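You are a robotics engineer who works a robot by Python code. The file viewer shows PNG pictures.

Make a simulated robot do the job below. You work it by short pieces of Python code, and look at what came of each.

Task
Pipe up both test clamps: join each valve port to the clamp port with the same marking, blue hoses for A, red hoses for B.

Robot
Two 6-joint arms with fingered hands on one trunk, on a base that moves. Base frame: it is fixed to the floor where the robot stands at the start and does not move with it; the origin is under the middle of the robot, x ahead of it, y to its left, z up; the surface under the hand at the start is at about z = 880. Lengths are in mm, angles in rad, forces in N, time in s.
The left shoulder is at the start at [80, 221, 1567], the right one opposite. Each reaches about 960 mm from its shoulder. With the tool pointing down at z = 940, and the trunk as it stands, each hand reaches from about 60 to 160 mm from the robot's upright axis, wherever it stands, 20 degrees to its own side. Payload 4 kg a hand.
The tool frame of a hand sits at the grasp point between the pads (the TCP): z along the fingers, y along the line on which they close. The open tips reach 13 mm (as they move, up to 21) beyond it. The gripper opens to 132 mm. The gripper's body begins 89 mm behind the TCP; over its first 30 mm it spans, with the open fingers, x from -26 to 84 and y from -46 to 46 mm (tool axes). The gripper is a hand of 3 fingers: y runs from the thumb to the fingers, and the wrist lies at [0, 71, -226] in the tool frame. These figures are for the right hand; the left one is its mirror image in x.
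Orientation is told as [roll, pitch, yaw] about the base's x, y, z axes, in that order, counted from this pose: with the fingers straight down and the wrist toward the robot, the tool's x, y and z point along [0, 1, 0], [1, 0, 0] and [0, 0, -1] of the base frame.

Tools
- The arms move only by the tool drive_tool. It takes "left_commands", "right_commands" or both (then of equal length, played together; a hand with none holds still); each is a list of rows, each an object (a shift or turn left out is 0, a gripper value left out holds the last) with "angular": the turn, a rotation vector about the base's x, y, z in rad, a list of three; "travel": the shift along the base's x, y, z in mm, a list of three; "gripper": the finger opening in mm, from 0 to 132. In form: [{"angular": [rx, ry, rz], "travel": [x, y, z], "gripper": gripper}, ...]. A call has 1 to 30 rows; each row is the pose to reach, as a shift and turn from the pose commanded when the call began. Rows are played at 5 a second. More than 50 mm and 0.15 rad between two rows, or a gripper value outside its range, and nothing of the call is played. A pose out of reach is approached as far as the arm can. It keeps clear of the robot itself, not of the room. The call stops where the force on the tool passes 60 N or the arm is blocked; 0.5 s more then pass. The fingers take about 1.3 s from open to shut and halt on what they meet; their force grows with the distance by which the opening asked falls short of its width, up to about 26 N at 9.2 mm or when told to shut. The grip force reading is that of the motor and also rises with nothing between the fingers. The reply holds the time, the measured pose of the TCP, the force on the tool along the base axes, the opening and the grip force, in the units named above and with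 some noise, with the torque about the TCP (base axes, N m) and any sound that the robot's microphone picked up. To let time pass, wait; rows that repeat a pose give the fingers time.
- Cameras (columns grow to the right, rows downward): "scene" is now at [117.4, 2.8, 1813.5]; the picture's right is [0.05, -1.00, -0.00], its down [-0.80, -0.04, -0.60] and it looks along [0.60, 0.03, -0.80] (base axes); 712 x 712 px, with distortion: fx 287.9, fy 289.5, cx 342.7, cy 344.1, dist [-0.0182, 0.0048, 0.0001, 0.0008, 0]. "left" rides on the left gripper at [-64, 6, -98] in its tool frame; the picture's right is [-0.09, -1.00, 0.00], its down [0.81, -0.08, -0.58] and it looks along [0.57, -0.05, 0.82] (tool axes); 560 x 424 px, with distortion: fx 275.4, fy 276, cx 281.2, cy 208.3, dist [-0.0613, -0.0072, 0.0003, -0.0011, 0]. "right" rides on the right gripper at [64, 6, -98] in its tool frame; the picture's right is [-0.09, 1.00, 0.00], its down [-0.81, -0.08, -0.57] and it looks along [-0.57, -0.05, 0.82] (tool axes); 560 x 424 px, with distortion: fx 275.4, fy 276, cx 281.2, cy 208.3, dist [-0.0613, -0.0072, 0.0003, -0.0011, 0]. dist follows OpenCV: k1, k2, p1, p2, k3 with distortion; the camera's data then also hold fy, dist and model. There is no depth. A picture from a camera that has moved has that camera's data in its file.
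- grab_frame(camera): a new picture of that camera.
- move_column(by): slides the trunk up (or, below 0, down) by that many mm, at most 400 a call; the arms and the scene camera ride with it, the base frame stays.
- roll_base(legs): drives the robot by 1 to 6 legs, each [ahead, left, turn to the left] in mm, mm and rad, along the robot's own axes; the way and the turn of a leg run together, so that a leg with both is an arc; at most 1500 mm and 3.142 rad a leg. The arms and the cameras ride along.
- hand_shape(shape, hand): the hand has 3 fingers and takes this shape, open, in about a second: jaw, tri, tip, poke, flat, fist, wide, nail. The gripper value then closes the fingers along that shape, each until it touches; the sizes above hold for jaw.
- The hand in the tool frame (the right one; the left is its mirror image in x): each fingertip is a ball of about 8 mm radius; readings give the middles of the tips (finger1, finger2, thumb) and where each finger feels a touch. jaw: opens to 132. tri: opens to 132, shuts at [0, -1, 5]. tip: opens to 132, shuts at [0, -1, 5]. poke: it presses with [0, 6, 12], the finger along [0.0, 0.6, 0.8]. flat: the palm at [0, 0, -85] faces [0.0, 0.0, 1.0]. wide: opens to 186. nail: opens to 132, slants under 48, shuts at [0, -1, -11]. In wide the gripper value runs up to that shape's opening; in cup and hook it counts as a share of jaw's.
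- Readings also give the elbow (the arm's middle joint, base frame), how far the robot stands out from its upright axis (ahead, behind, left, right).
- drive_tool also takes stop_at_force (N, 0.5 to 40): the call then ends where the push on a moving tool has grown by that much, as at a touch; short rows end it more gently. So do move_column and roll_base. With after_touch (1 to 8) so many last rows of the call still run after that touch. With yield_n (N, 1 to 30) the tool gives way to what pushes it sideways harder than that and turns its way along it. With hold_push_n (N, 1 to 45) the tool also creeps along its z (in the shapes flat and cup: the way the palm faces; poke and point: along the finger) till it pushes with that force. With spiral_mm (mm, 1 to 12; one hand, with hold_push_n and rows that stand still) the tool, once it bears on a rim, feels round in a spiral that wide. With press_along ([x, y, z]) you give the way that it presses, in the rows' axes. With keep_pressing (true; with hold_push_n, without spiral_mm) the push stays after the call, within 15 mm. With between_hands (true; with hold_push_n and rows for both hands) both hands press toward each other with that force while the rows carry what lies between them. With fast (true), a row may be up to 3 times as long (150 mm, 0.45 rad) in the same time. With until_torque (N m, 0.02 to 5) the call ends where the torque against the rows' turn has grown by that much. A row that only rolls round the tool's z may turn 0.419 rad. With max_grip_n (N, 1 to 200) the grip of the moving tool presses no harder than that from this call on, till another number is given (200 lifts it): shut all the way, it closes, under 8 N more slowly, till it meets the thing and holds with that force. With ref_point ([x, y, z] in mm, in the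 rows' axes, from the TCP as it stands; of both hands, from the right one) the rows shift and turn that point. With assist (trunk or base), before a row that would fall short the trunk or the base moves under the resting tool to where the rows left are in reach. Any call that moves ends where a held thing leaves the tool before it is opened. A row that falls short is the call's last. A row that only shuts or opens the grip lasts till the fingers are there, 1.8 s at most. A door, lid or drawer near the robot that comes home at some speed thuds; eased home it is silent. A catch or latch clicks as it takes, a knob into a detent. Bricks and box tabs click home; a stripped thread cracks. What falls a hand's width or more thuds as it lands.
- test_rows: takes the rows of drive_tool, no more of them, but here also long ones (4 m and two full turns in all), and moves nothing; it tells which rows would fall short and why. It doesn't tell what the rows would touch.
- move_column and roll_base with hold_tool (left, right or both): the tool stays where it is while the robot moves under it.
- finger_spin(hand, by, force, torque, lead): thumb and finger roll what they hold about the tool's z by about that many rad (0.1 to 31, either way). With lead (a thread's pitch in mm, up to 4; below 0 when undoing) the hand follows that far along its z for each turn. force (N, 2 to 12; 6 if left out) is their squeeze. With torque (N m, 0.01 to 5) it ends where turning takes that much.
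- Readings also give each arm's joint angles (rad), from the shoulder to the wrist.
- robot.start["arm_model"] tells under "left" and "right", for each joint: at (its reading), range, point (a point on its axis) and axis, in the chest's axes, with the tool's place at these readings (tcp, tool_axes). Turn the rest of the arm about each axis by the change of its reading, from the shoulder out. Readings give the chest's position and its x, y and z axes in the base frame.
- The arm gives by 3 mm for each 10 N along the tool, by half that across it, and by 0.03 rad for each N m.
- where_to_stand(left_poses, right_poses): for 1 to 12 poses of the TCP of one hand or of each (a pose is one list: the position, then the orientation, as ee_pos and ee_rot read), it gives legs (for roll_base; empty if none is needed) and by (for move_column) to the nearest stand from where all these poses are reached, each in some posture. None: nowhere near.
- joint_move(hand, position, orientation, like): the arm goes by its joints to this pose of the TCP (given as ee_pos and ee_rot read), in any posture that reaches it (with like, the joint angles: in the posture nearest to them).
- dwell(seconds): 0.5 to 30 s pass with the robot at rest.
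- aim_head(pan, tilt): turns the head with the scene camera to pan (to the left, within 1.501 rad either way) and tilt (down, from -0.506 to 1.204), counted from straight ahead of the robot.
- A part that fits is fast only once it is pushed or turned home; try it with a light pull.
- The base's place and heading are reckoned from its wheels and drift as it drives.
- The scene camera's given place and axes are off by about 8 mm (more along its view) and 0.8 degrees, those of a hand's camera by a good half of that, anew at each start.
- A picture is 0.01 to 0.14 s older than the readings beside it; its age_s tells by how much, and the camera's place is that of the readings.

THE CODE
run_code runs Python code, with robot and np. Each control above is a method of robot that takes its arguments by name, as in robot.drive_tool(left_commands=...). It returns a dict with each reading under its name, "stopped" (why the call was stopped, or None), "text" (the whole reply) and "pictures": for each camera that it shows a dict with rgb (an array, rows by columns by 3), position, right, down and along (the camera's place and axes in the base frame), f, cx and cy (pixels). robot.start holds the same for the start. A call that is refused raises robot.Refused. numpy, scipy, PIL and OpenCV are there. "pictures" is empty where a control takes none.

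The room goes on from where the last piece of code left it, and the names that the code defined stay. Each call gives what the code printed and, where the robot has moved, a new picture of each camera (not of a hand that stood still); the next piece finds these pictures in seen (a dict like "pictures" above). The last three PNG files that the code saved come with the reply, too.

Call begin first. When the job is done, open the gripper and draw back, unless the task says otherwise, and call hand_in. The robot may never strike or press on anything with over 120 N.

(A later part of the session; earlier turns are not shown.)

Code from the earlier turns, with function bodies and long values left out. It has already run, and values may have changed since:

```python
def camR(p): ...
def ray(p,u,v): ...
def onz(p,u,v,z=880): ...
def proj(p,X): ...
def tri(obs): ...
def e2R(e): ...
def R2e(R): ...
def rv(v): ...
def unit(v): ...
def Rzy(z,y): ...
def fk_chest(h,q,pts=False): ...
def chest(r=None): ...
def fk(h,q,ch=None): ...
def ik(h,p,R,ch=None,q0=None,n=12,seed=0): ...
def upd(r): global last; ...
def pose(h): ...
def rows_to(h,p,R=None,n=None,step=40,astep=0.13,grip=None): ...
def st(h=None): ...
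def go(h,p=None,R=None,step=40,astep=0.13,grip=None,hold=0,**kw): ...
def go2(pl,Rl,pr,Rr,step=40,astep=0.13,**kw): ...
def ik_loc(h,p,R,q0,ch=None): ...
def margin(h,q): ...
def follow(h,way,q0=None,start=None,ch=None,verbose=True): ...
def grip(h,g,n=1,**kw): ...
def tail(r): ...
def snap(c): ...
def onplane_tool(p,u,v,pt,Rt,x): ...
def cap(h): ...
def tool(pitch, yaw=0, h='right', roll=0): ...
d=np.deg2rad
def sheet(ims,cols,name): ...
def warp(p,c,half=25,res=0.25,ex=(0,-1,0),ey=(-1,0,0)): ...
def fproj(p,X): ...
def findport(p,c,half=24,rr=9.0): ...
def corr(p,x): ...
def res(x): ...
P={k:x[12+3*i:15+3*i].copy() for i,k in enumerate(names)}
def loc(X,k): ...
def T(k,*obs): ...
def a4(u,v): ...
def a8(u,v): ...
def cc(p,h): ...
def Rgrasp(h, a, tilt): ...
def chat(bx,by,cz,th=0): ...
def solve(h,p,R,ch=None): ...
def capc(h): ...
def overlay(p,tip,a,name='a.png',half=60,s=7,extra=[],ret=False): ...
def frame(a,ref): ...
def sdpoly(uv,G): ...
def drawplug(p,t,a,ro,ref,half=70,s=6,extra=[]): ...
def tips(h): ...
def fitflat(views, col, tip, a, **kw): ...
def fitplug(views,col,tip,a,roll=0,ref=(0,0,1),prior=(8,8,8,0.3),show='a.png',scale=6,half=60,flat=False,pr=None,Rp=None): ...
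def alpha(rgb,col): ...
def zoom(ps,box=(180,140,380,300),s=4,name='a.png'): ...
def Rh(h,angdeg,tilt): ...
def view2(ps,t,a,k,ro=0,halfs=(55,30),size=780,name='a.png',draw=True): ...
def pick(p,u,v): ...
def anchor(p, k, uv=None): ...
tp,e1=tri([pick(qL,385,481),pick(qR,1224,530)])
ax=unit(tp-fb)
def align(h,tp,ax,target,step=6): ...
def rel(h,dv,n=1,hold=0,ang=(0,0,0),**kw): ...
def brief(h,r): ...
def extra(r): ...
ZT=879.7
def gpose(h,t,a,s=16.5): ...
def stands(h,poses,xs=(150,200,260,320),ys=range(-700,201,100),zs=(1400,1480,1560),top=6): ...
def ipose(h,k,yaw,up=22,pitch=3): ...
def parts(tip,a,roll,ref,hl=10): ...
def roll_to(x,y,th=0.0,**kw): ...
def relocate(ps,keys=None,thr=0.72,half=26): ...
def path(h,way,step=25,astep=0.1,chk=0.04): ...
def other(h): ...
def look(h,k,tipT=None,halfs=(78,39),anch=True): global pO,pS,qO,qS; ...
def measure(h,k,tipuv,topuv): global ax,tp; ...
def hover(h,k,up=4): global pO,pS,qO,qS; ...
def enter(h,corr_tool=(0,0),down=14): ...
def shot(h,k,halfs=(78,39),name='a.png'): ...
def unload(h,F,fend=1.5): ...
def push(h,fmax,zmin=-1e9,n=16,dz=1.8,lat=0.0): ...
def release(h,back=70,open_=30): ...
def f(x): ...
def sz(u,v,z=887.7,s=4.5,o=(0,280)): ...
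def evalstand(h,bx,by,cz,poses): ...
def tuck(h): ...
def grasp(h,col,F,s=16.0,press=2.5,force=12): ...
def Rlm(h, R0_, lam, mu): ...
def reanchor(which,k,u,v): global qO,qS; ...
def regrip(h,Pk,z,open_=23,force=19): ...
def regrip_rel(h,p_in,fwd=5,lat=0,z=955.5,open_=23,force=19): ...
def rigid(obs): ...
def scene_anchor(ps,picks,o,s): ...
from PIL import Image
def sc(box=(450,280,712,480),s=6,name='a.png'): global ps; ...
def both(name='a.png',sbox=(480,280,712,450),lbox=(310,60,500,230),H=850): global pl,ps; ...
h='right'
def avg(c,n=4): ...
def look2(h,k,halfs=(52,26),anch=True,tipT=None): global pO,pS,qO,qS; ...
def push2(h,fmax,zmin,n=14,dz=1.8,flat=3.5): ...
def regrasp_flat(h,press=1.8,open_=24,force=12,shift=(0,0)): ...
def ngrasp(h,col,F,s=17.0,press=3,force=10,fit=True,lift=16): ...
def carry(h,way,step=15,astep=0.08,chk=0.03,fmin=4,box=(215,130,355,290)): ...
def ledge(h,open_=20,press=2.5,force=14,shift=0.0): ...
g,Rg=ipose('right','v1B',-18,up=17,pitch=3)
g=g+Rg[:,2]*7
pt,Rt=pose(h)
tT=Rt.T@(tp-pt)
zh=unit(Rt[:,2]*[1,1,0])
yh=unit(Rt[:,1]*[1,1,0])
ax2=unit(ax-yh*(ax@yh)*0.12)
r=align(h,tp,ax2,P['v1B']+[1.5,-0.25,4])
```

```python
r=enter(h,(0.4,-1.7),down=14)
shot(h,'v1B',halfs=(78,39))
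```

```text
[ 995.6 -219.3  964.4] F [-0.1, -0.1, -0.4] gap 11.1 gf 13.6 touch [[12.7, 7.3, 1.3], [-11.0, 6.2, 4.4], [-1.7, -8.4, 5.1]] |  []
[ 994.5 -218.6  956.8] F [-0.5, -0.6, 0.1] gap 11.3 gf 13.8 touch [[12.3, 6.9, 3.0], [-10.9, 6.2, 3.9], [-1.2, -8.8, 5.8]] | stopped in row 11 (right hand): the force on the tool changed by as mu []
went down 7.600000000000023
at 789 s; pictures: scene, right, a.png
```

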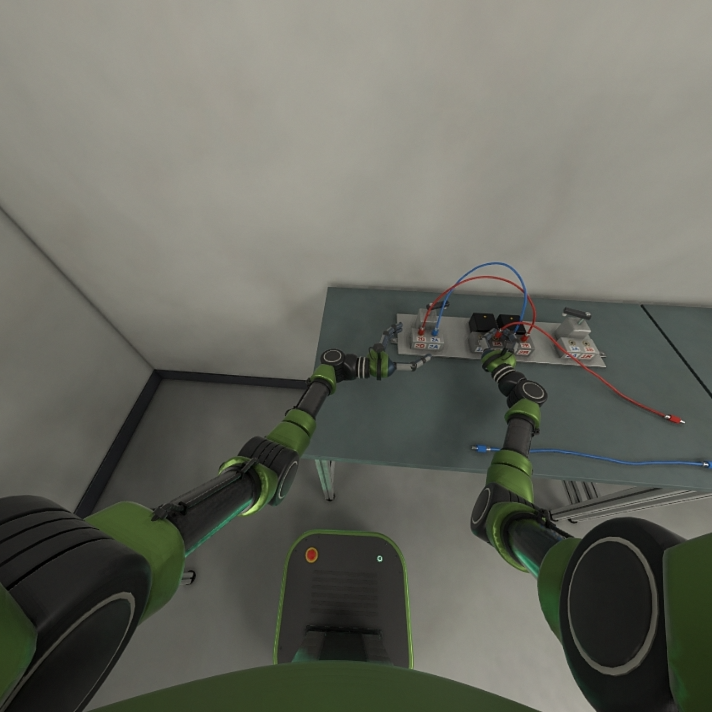

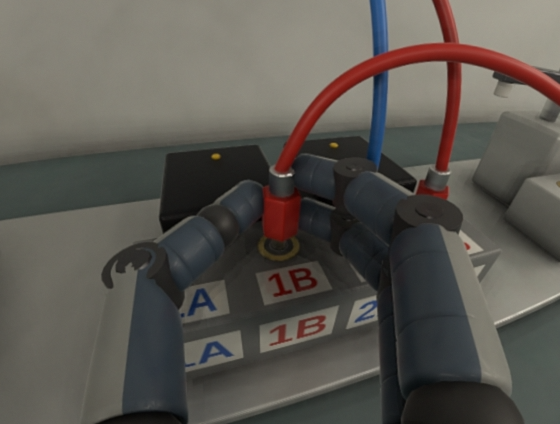

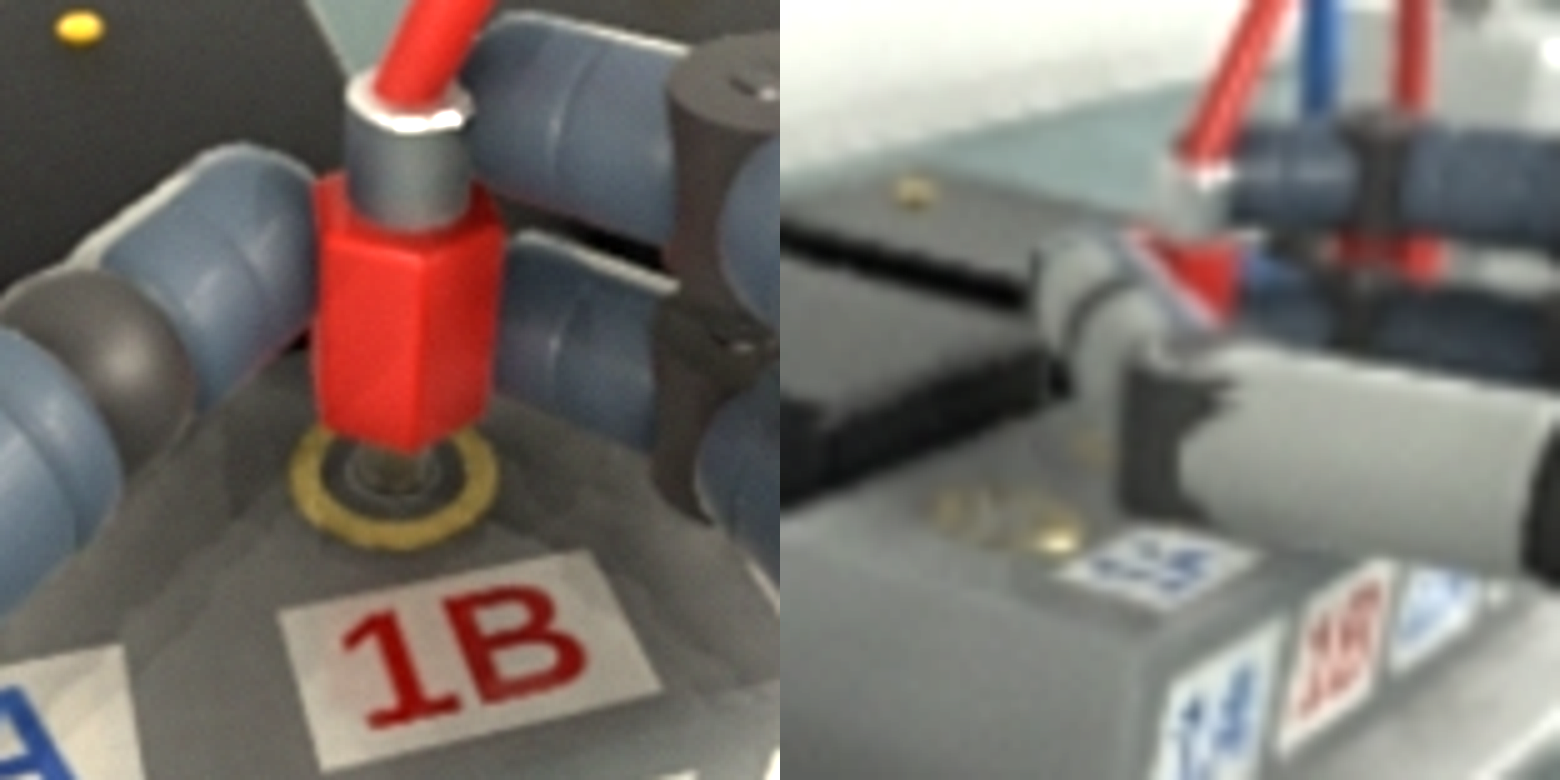

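```python
r=upd(robot.drive_tool(right_commands=[{'gripper':0}]*2,max_grip_n=20)); brief(h,r)
heard,F=push2(h,19,946.5,n=16)
print(heard,F)
shot(h,'v1B',halfs=(78,39))
```

```text
[ 994.5 -218.4  956.9] F [-0.22, -0.37, -0.49] gap 11.9 gf 19.9 touch [[12.1, 6.9, 2.4], [-11.7, 5.7, 4.0], [-1.4, -8.4, 3.9]] |  []
[ 994.5 -218.4  956.7] F [0.61, 0.11, 1.33] gap 11.9 gf 19.9 touch [[12.2, 8.2, 1.2], [-11.2, 6.1, 4.2], [-0.9, -7.5, 3.9]] |  []
[ 995.4 -218.5  954.1] F [-0.09, 0.07, 4.62] gap 11.9 gf 19.8 touch [[11.7, 7.2, 1.5], [-11.0, 6.2, 4.6], [-0.6, -7.8, 4.2]] |  []
[ 995.9 -219.   953.9] F [-0.22, -0.09, 3.34] gap 11.8 gf 20.2 touch [[12.2, 7.1, 1.5], [-11.3, 5.6, 4.5], [-1.3, -7.9, 3.9]] |  []
[ 995.5 -219.9  952.6] F [-0.49, 0.16, 5.41] gap 11.8 gf 20.1 touch [[11.2, 7.3, 2.2], [-11.2, 5.7, 4.3], [-0.7, -8.7, 3.9]] |  []
[ 995.4 -219.7  952.3] F [-0.81, 0.17, 6.76] gap 11.8 gf 19.8 touch [[11.8, 7.1, 2.4], [-10.9, 6.5, 3.8], [-0.8, -7.5, 4.0]] |  []
[ 995.1 -219.7  951.8] F [-0.31, 0.01, 7.87] gap 11.8 gf 20.5 touch [[11.8, 6.7, 1.3], [-11.0, 6.6, 4.1], [-1.0, -8.3, 3.6]] |  []
[ 995.9 -218.   950.3] F [-0.21, 0.28, 9.81] gap 11.8 gf 20.0 touch [[11.7, 7.3, 1.4], [-11.6, 6.0, 3.8], [-0.5, -7.6, 3.9]] |  []
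[ 995.8 -219.8  951.3] F [-0.19, 1.01, 11.66] gap 11.9 gf 20.2 touch [[13.0, 6.7, 2.0], [-11.5, 6.2, 4.4], [-1.1, -8.1, 4.0]] |  []
[ 995.7 -220.2  947.7] F [-0.17, 1.62, 11.17] gap 11.9 gf 19.9 touch [[12.4, 7.1, 2.5], [-11.1, 6.7, 4.6], [-0.7, -7.6, 4.5]] |  [('heard', 'snap')]
snap [-0.17  1.62 11.17]
at 796 s; pictures: scene, right, a.png
```

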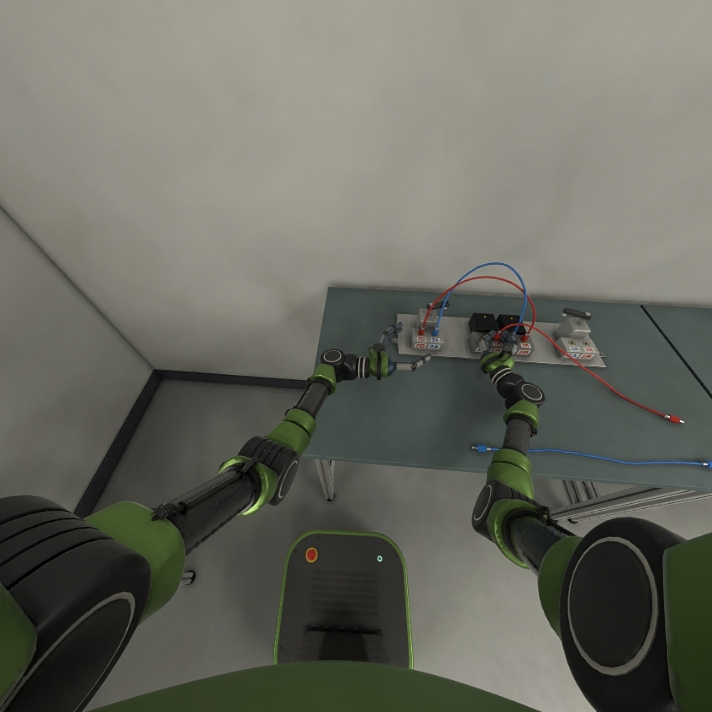

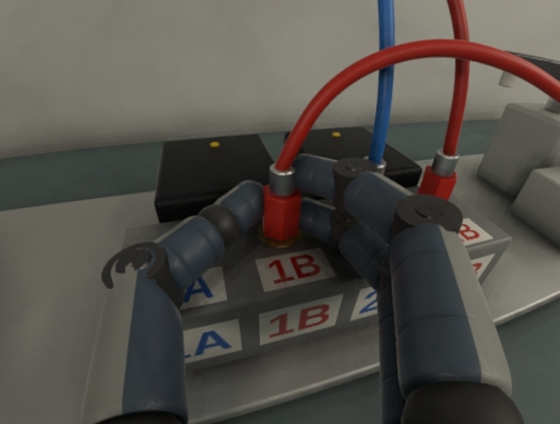

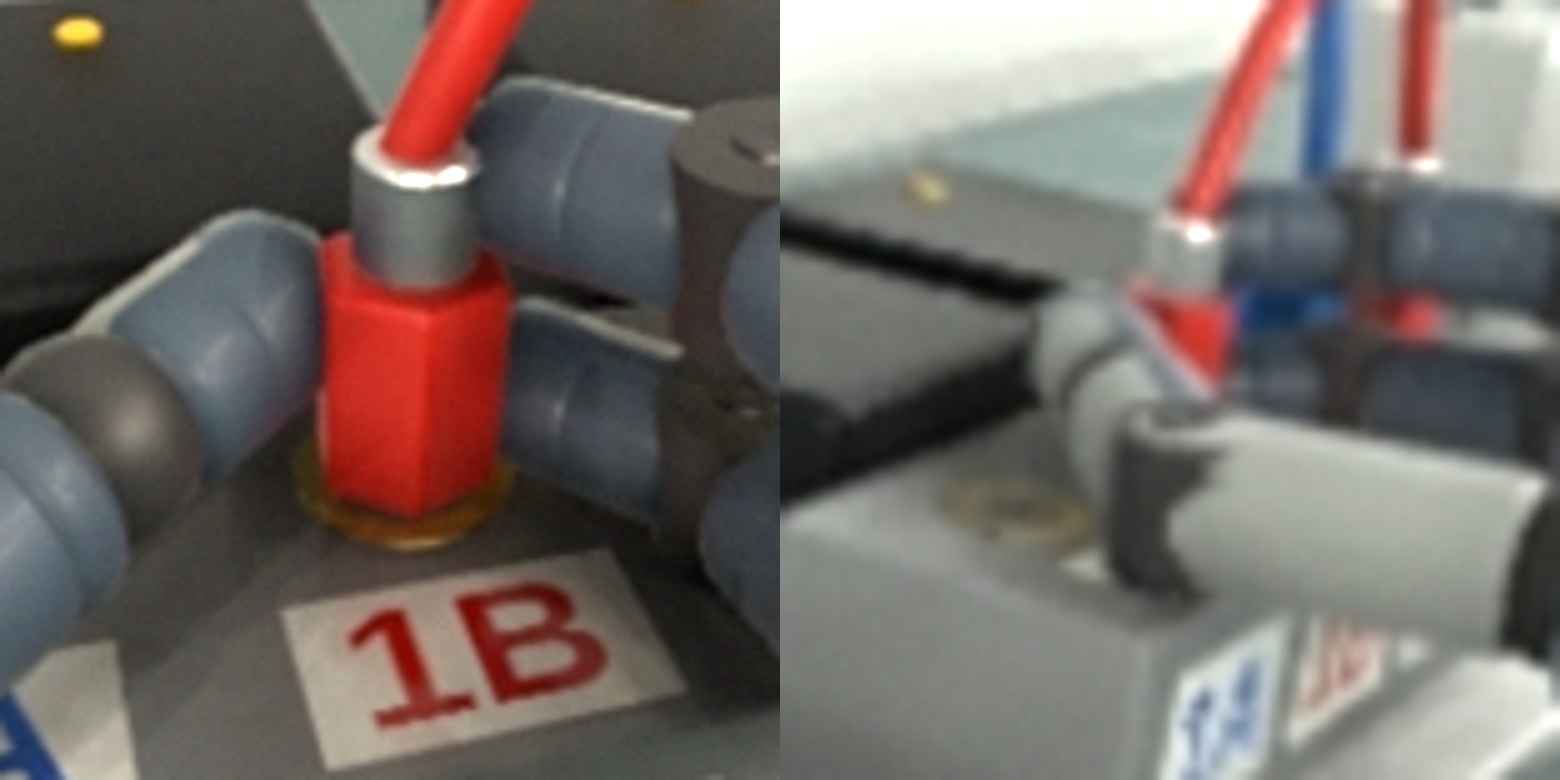

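```python
heard,F=push2(h,16,945.5,n=3,dz=1.6)
F=unload(h,F,3)
r=upd(robot.drive_tool(right_commands=[{'gripper':g_} for g_ in (17,22,27)])); brief(h,r)
a1=snap(h); Image.fromarray(a1['rgb']).resize((1120,848),Image.BICUBIC).save('b.png')
r=rel(h,[0,0,4]); r=rel(h,-zh*55,n=6); brief(h,r)
shot(h,'v1B',halfs=(78,39))
```

```text
[ 996.4 -220.4  945.6] F [0.24, 0.38, 11.28] gap 11.9 gf 19.8 touch [[12.0, 7.0, 1.8], [-11.8, 6.7, 4.1], [-1.6, -8.8, 4.4]] |  []
[ 996.4 -220.3  945.2] F [-0.09, 0.53, 13.8] gap 11.8 gf 19.9 touch [[11.8, 7.8, 2.3], [-12.4, 7.1, 3.3], [-1.0, -7.7, 3.6]] |  []
[ 996.2 -220.3  945.4] F [-0.35, 0.5, 10.75] gap 11.2 gf 20.3 touch [[11.8, 7.7, 1.7], [-12.4, 6.5, 4.4], [-0.3, -7.5, 4.1]] |  []
[ 996.3 -220.4  945.7] F [-1.32, 0.35, 5.86] gap 11.4 gf 20.2 touch [[12.1, 7.2, 2.2], [-11.4, 7.0, 3.5], [-0.8, -8.2, 4.0]] |  []
[ 995.9 -220.4  945.9] F [0.89, 0.72, 1.91] gap 11.3 gf 19.9 touch [[12.3, 6.7, 2.7], [-12.9, 6.7, 3.7], [-1.3, -8.9, 4.6]] |  []
[ 995.  -220.4  946.5] F [-0.13, 0.33, 0.96] gap 27.2 gf 0.1 touch None |  []
[ 942.2 -202.9  948.8] F [-0.6, -0.5, -1.0] gap 27.2 gf 0.1 touch None |  []
at 804 s; pictures: scene, right, b.png, a.png
```

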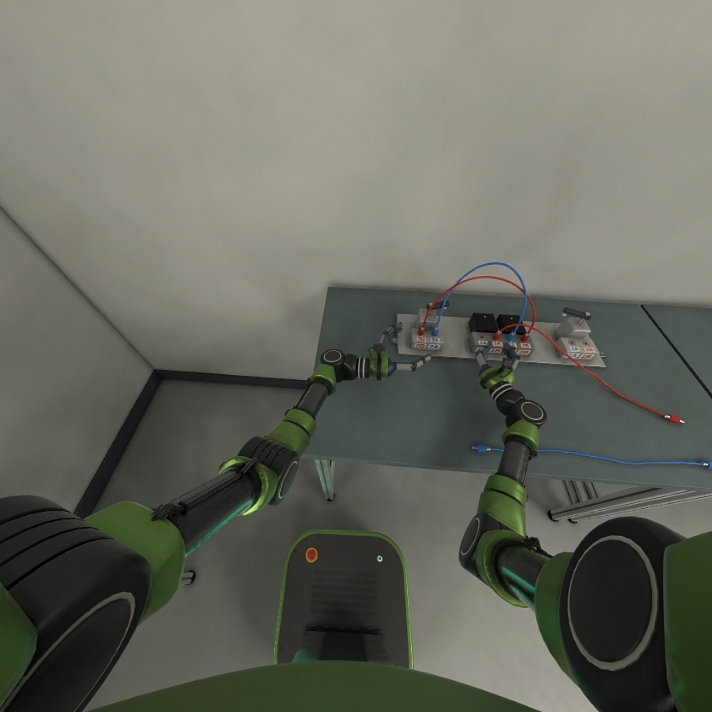

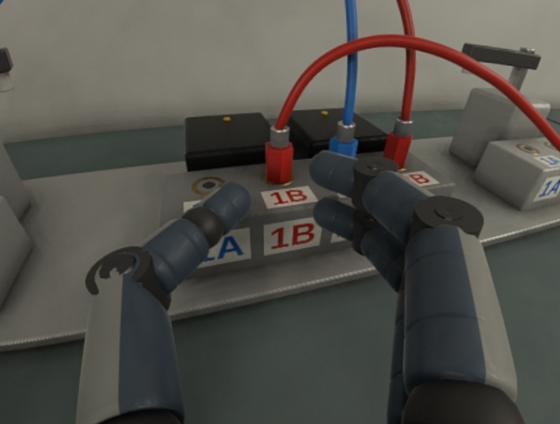

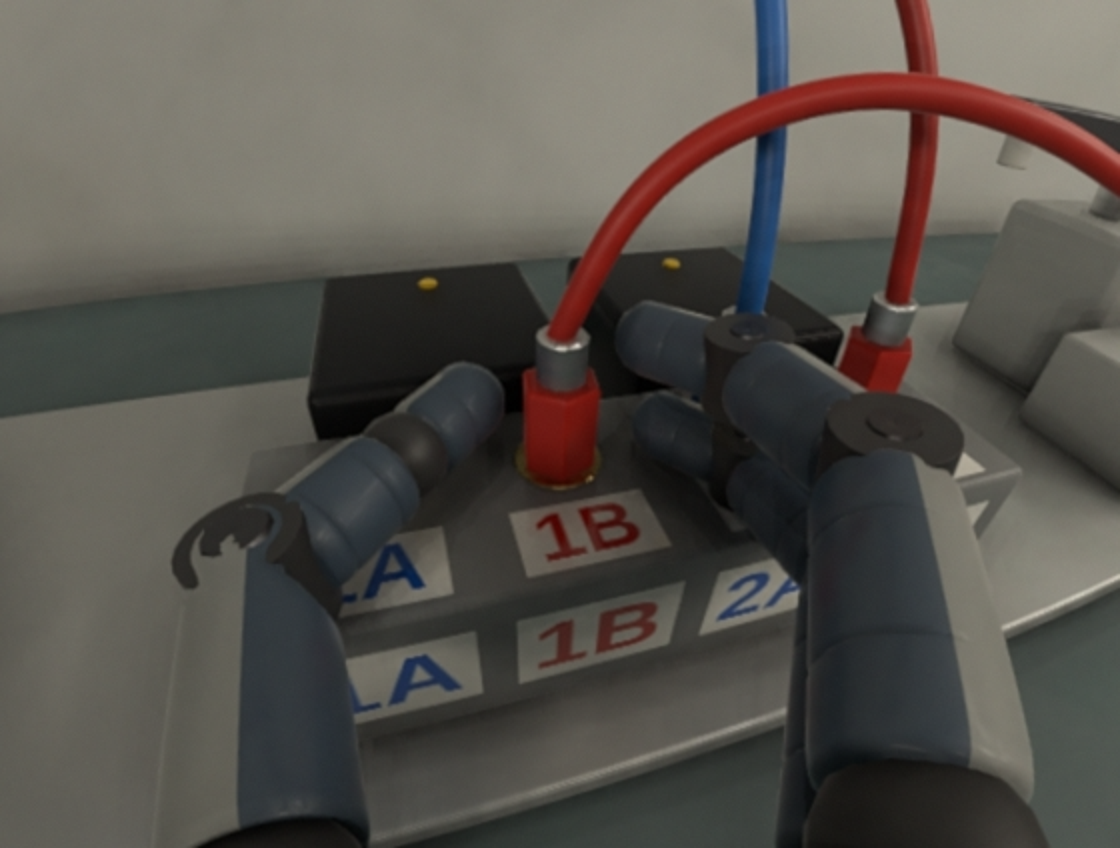

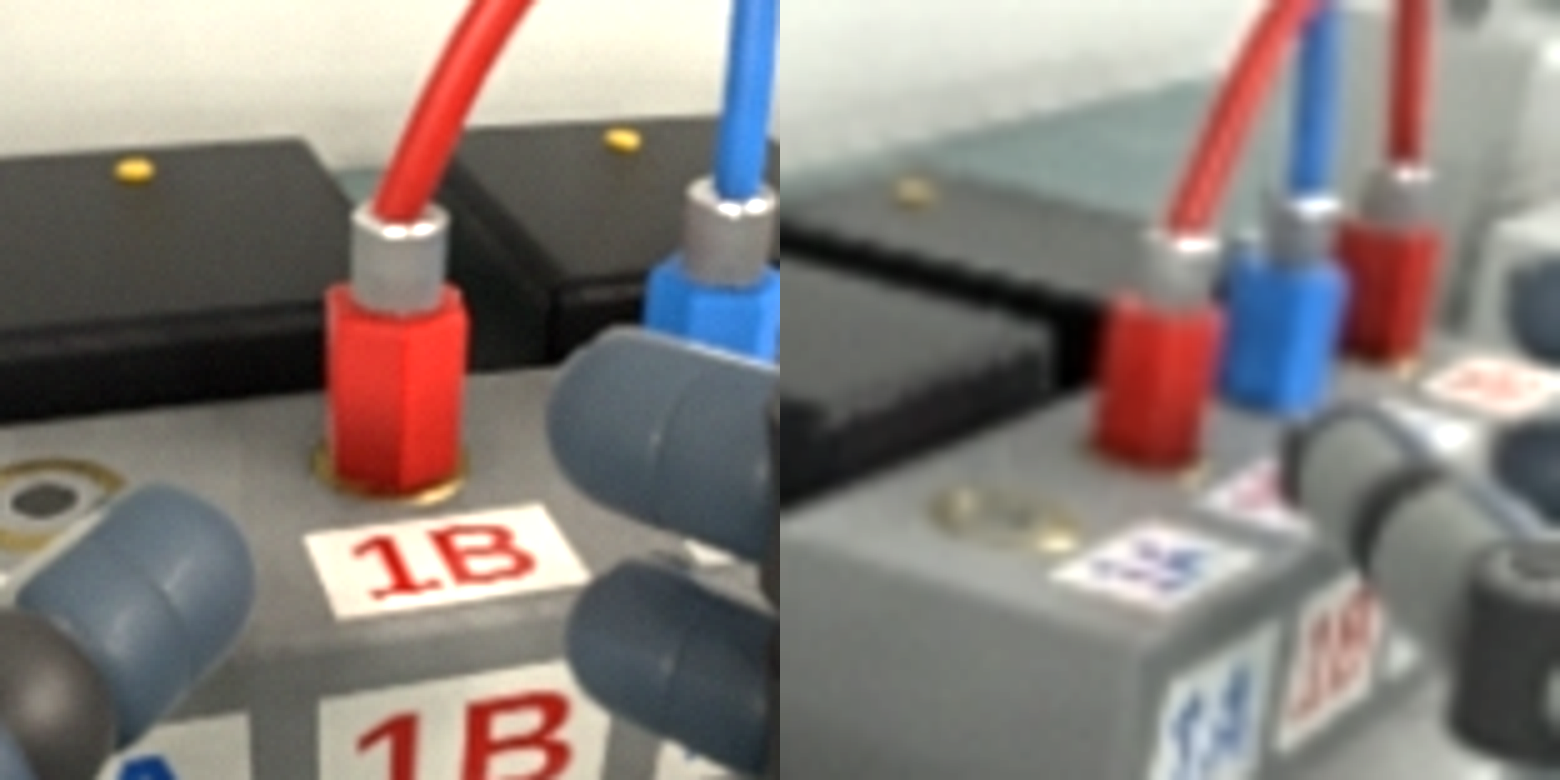

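```python
way=[([885,-170,1000],tool(d(15),d(-18),'right')),([760,-130,1020],Rh('right',135,-40)),([650,-115,970],Rh('right',97,0))]
o=follow('right',way)
r=path('right',way,step=35,astep=0.13)
r=grip('right',36)
p=capc('right'); Image.fromarray(p['rgb']).resize((1120,848),Image.BICUBIC).save('a.png')
```

```text
right [ 885. -170. 1000.] q [ 0.563 -0.048  0.     1.83   1.201 -1.042  0.545] margin 0.74 err 0.0 maxstep 0.34
right [ 760. -130. 1020.] q [ 0.373 -0.162  0.     2.355  0.414 -1.336  1.809] margin 0.21 err 0.0 maxstep 0.23
right [ 650. -115.  970.] q [ 0.568 -0.168  0.     2.37   0.422 -1.624  2.601] margin 0.18 err 0.0 maxstep 0.14
right [ 885. -170. 1000.] q [ 0.563 -0.048  0.     1.83   1.201 -1.042  0.545] margin 0.74 err 0.0 maxstep 0.34
right [ 760. -130. 1020.] q [ 0.373 -0.162  0.     2.355  0.414 -1.336  1.809] margin 0.21 err 0.0 maxstep 0.23
right [ 650. -115.  970.] q [ 0.568 -0.168  0.     2.37   0.422 -1.624  2.601] margin 0.18 err 0.0 maxstep 0.14
[ 651.  -113.4  968.7] F [0.6, 0.8, 0.3] gap 27.2 gf 0.0 touch None |  []
  >> None | left_mean force: [0.08, 0.05, 0.04] | right_mean force: [-0.18, -0.23, -0.11]
at 811 s; pictures: scene, right, a.png
```

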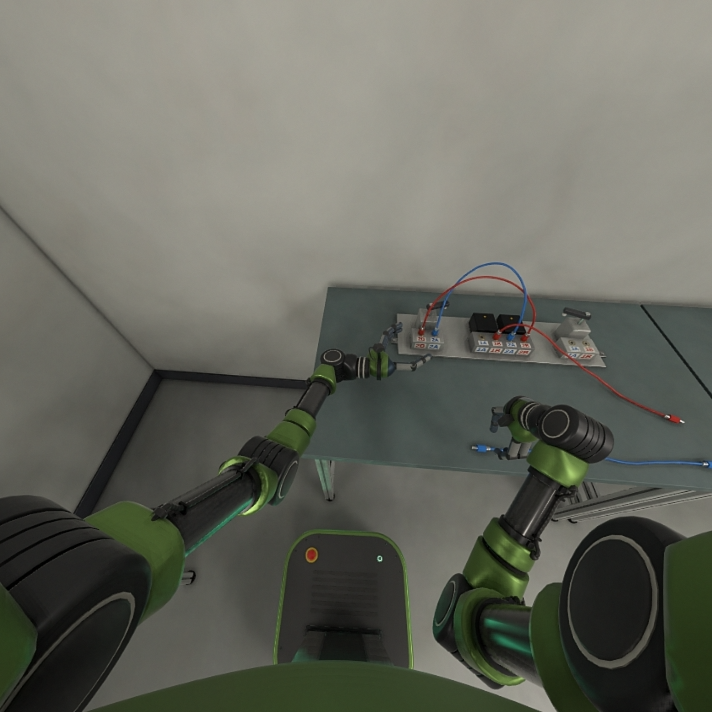

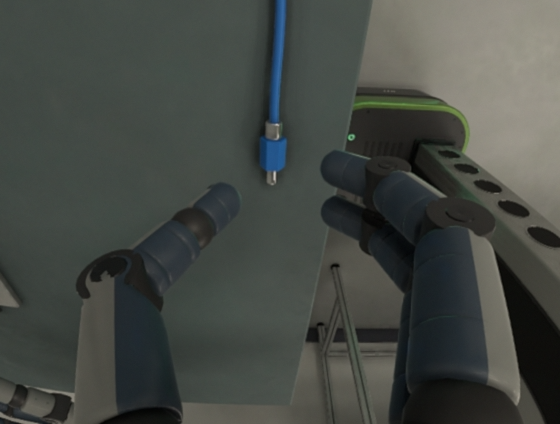

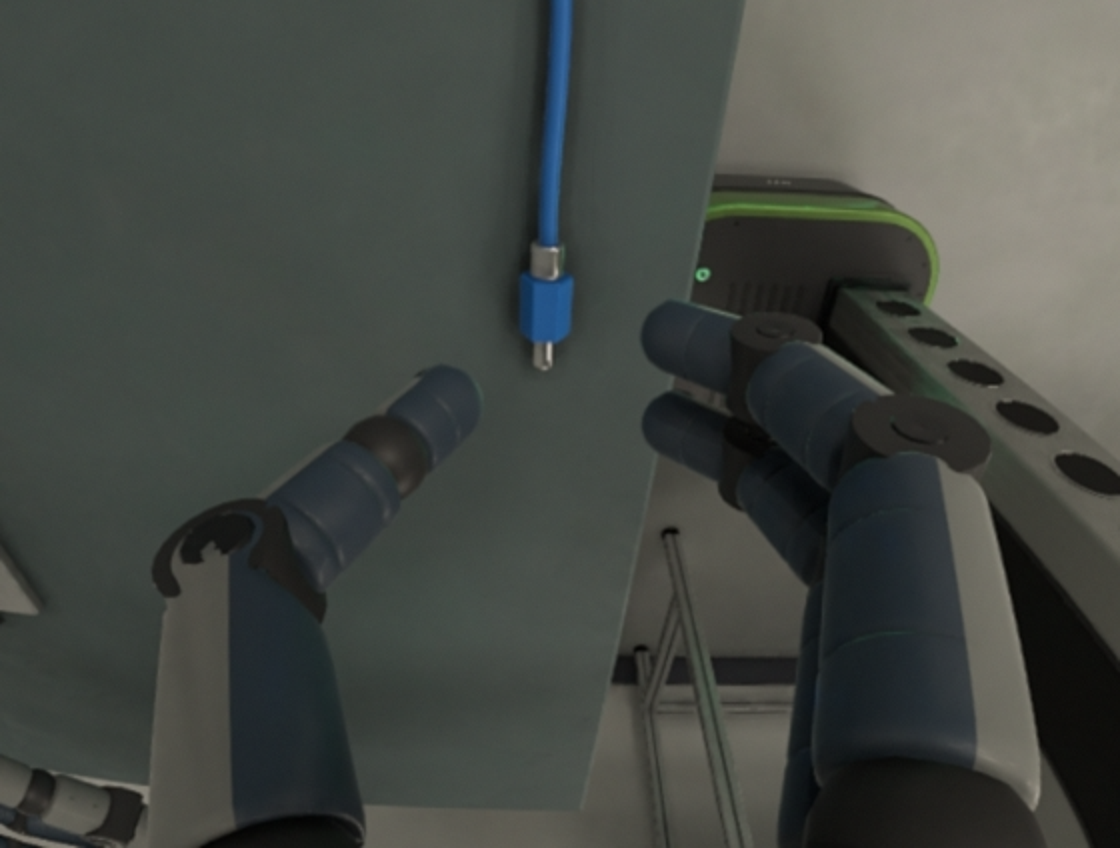

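```python
t0=onz(p,271.5,183,ZT+8); t1=onz(p,274,122,ZT+8); print(t0,t1,'edge',onz(p,355,100,ZT))
F4=fitflat([p],'blue',t0,t0-t1,show='c.png'); print(F4, np.degrees(np.arctan2(F4[1][1],F4[1][0])))
g,Rg=gpose('right',F4[0],F4[1],17); o=follow('right',[(g+[0,0,30],Rg),(g,Rg)]); assert min(x[1] for x in o)>0.05 and F4[3]<0.15
F4=grasp('right','blue',F4,s=17.5,press=3.0); REF=snap('right')
```

```text
[656.472 -75.889 887.7  ] [ 654.685 -122.16   887.7  ] edge [ 600.639 -135.681  879.7  ]
(array([656.612, -76.341, 887.684]), array([ 0.035,  0.999, -0.   ]), np.float64(0.06003242666716721), 0.08021115641165838) 87.98769950363793
right [ 655.534 -107.022  925.   ] q [ 0.495 -0.244  0.     2.283  0.293 -1.403  2.728] margin 0.24 err 0.0 maxstep 0.11
right [ 655.534 -107.022  895.   ] q [ 0.495 -0.272  0.     2.214  0.299 -1.311  2.699] margin 0.30 err 0.0 maxstep 0.09
fit (array([657.05 , -76.16 , 887.659]), array([ 0.034,  0.999, -0.   ]), np.float64(0.08827710476741599), 0.09361098049410607)
[ 657.4 -107.3  894.5] F [0.4, 0.2, -0.1] gap 27.9 gf 0.0 touch None | stopped in row 10 (right hand): the force on the tool changed by as mu []
[[12.5, 21.4, 4.1], [-12.1, 22.4, 5.1], [-0.9, -23.2, 4.6]]
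offset in tool [ 0.091  1.418 -0.5  ]
[ 658.  -108.3  893.7] F [-0.59, -0.27, 3.28] gap 20.3 gf 0.7 touch [[11.1, 15.8, 13.7], [-11.4, 15.0, 12.4], [-0.4, -17.8, 14.3]] |  []
[[11.8, 15.7, 5.5], [-12.5, 17.2, 4.6], [0.2, -16.9, 2.7]]
[ 656.5 -107.4  893.7] F [-0.2, -0.54, 2.48] gap 17.7 gf 12.2 touch [[8.0, 7.5, 5.3], [-10.7, 9.8, 8.3], [0.2, -8.6, 5.2]] |  []
[[12.7, 13.5, 3.8], [-12.7, 13.1, 3.9], [-0.1, -13.9, 2.3]]
[ 656.  -107.5  908.6] F [0.0, -0.8, -0.7] gap 16.9 gf 11.7 touch [[9.8, 7.3, 6.3], [-10.8, 8.0, 5.5], [-0.1, -9.1, 6.2]] |  []
[[12.7, 13.5, 3.8], [-12.7, 13.1, 3.9], [-0.1, -13.9, 2.3]]
at 820 s; pictures: scene, right, c.png, b.png, a.png
```

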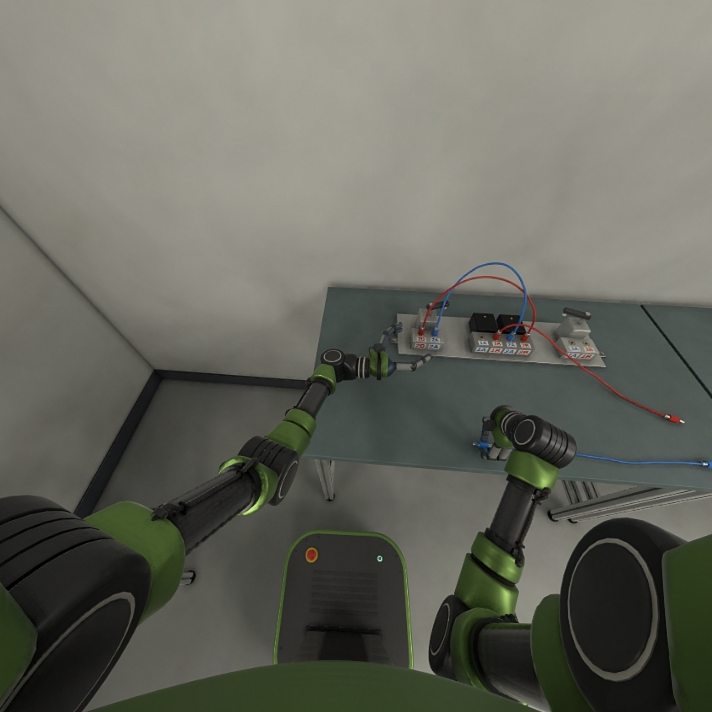

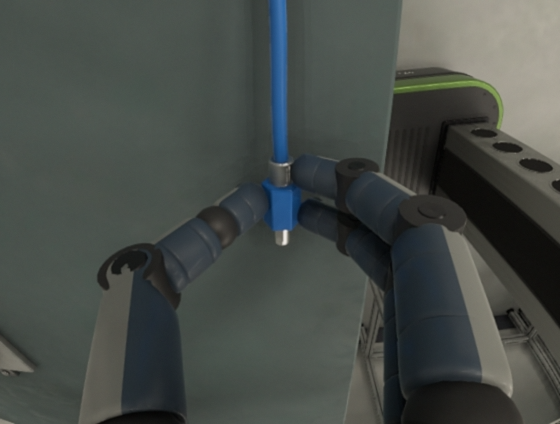

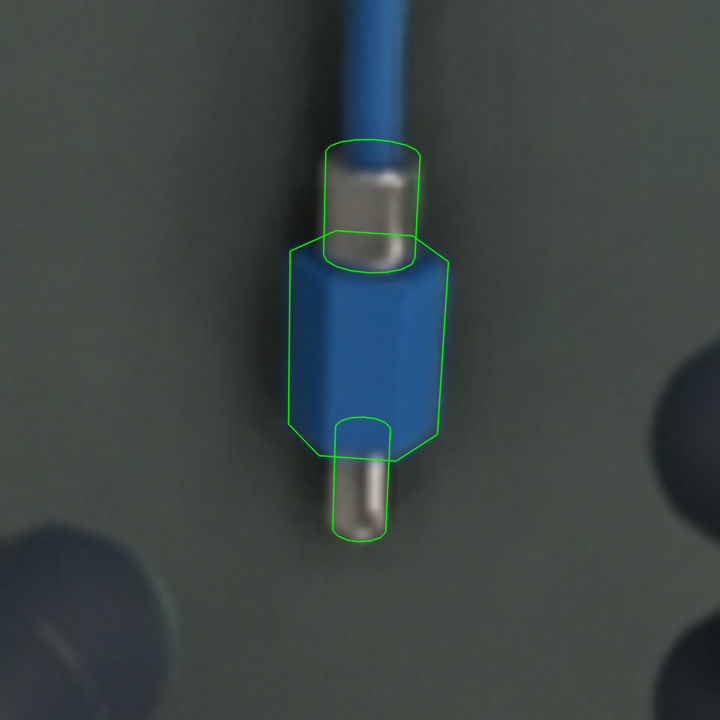

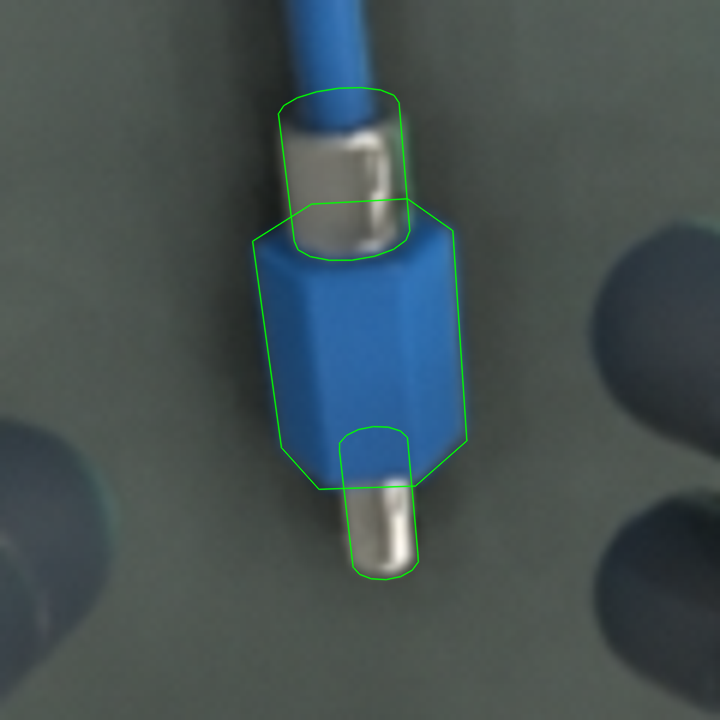

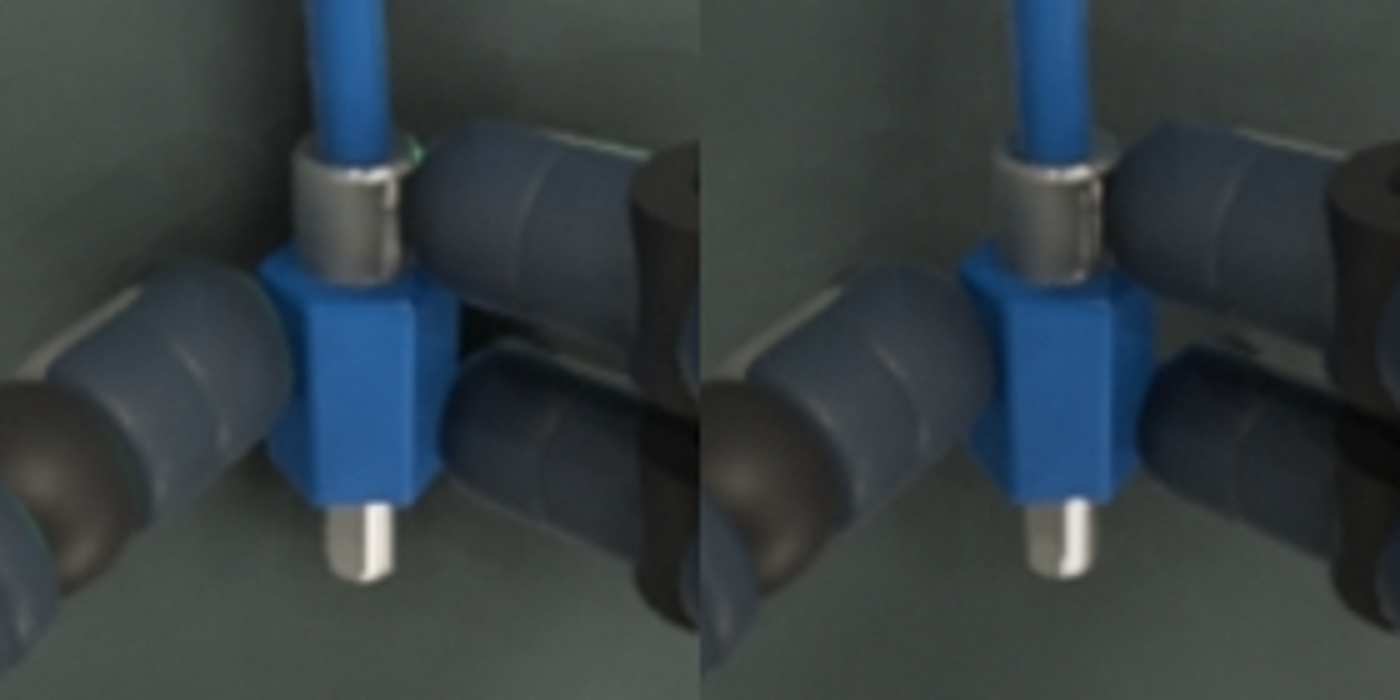

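```python
r=path('left',[([880,210,1020],tool(d(0),d(-50),'left'))],step=35,astep=0.12)
Rf=Rh('right',86,0); Re=Rlm('right',Rh('right',87,0),12,0)
r=carry('right',[([750,-100,903],Rh('right',84,0)),([850,-70,903],Rh('right',80,0)),([912,-25,905],Rh('right',82,0))],step=9,astep=0.05,fmin=4)
sc(box=(400,240,712,500),s=5)
```

```text
left [ 880.  210. 1020.] q [-0.082  0.163  0.     1.461  1.566 -1.489  0.056] margin 0.52 err 0.0 maxstep 0.20
[ 879.1  210.4 1018.8] F [0.3, 0.6, -0.1] gap 111.0 gf 0.0 touch None |  []
right [ 750. -100.  903.] q [ 0.336 -0.042  0.     2.023  0.153 -1.301  2.922] margin 0.08 err 0.0 maxstep 0.12
right [850. -70. 903.] q [ 0.185  0.186  0.     1.75   0.007 -1.24   3.131] margin -0.13 err 0.0 maxstep 0.10
right [912. -25. 905.] q [ 0.077  0.332  0.     1.552 -0.043 -1.189  3.205] margin -0.20 err 0.0 maxstep 0.11
Traceback (most recent call last):
  File "code166", line 3, in <module>
    r=carry('right',[([750,-100,903],Rh('right',84,0)),([850,-70,903],Rh('right',80,0)),([912,-25,905],Rh('right',82,0))],step=9,astep=0.05,fmin=4)
  File "code148", line 3, in carry
    o=follow(h,way); assert min(x[1] for x in o)>chk and max(x[2] for x in o)<1,'path'
                            ^^^^^^^^^^^^^^^^^^^^^^^^^^^^^^^^^^^^^^^^^^^^^^^^^^^
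AssertionError: path
at 822 s; pictures: scene, left
```

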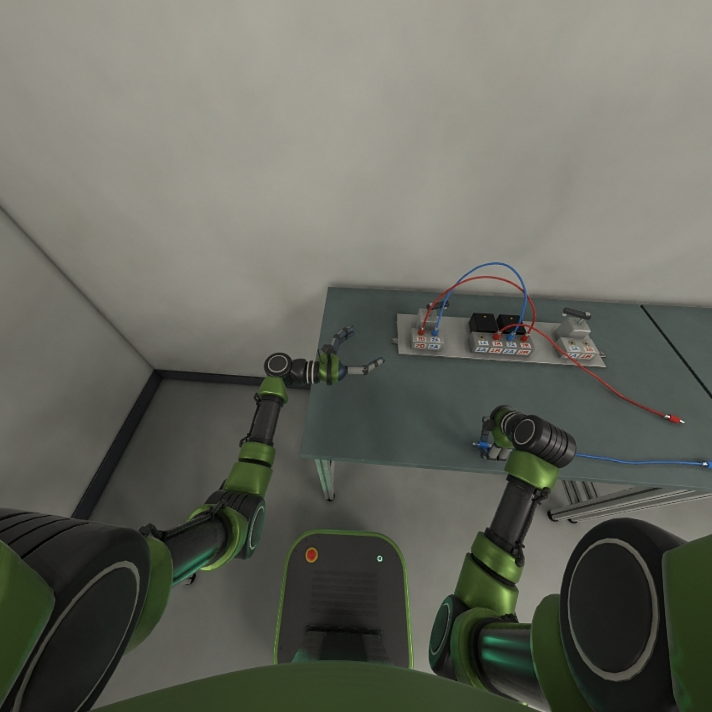

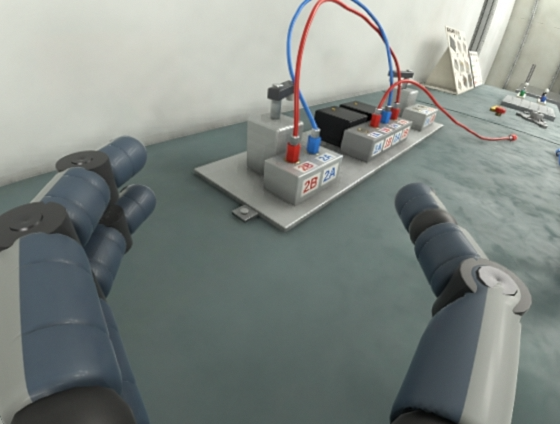

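```python
r=carry('right',[([750,-105,903],Rh('right',85,0)),([850,-90,903],Rh('right',88,0)),([915,-55,905],Rh('right',92,0))],step=9,astep=0.05,fmin=4)
sc(box=(400,240,712,500),s=5)
```

```text
right [ 750. -105.  903.] q [ 0.353 -0.036  0.     2.017  0.175 -1.306  2.89 ] margin 0.11 err 0.0 maxstep 0.12
right [850. -90. 903.] q [ 0.251  0.2    0.     1.731  0.146 -1.25   2.928] margin 0.07 err 0.0 maxstep 0.10
right [915. -55. 905.] q [ 0.161  0.352  0.     1.522  0.135 -1.191  2.94 ] margin 0.06 err 0.0 maxstep 0.11
[ 749.8 -105.7  901.9] F [0.1, 0.1, -0.5] gap 16.4 gf 12.2 touch [[10.0, 7.9, 5.7], [-11.2, 7.6, 6.1], [-1.2, -9.1, 6.8]] |  []
[850.4 -89.2 905.5] F [-0.4, -0.4, -0.8] gap 15.7 gf 12.2 touch [[10.4, 7.5, 6.6], [-9.5, 8.5, 5.7], [-0.6, -9.1, 5.5]] |  []
[914.1 -56.2 903.8] F [-0.6, -0.8, -1.2] gap 15.7 gf 12.5 touch [[9.7, 8.1, 6.2], [-10.4, 8.0, 6.3], [-1.5, -8.5, 6.6]] |  []
at 830 s; pictures: scene, right, c.png, a.png
```

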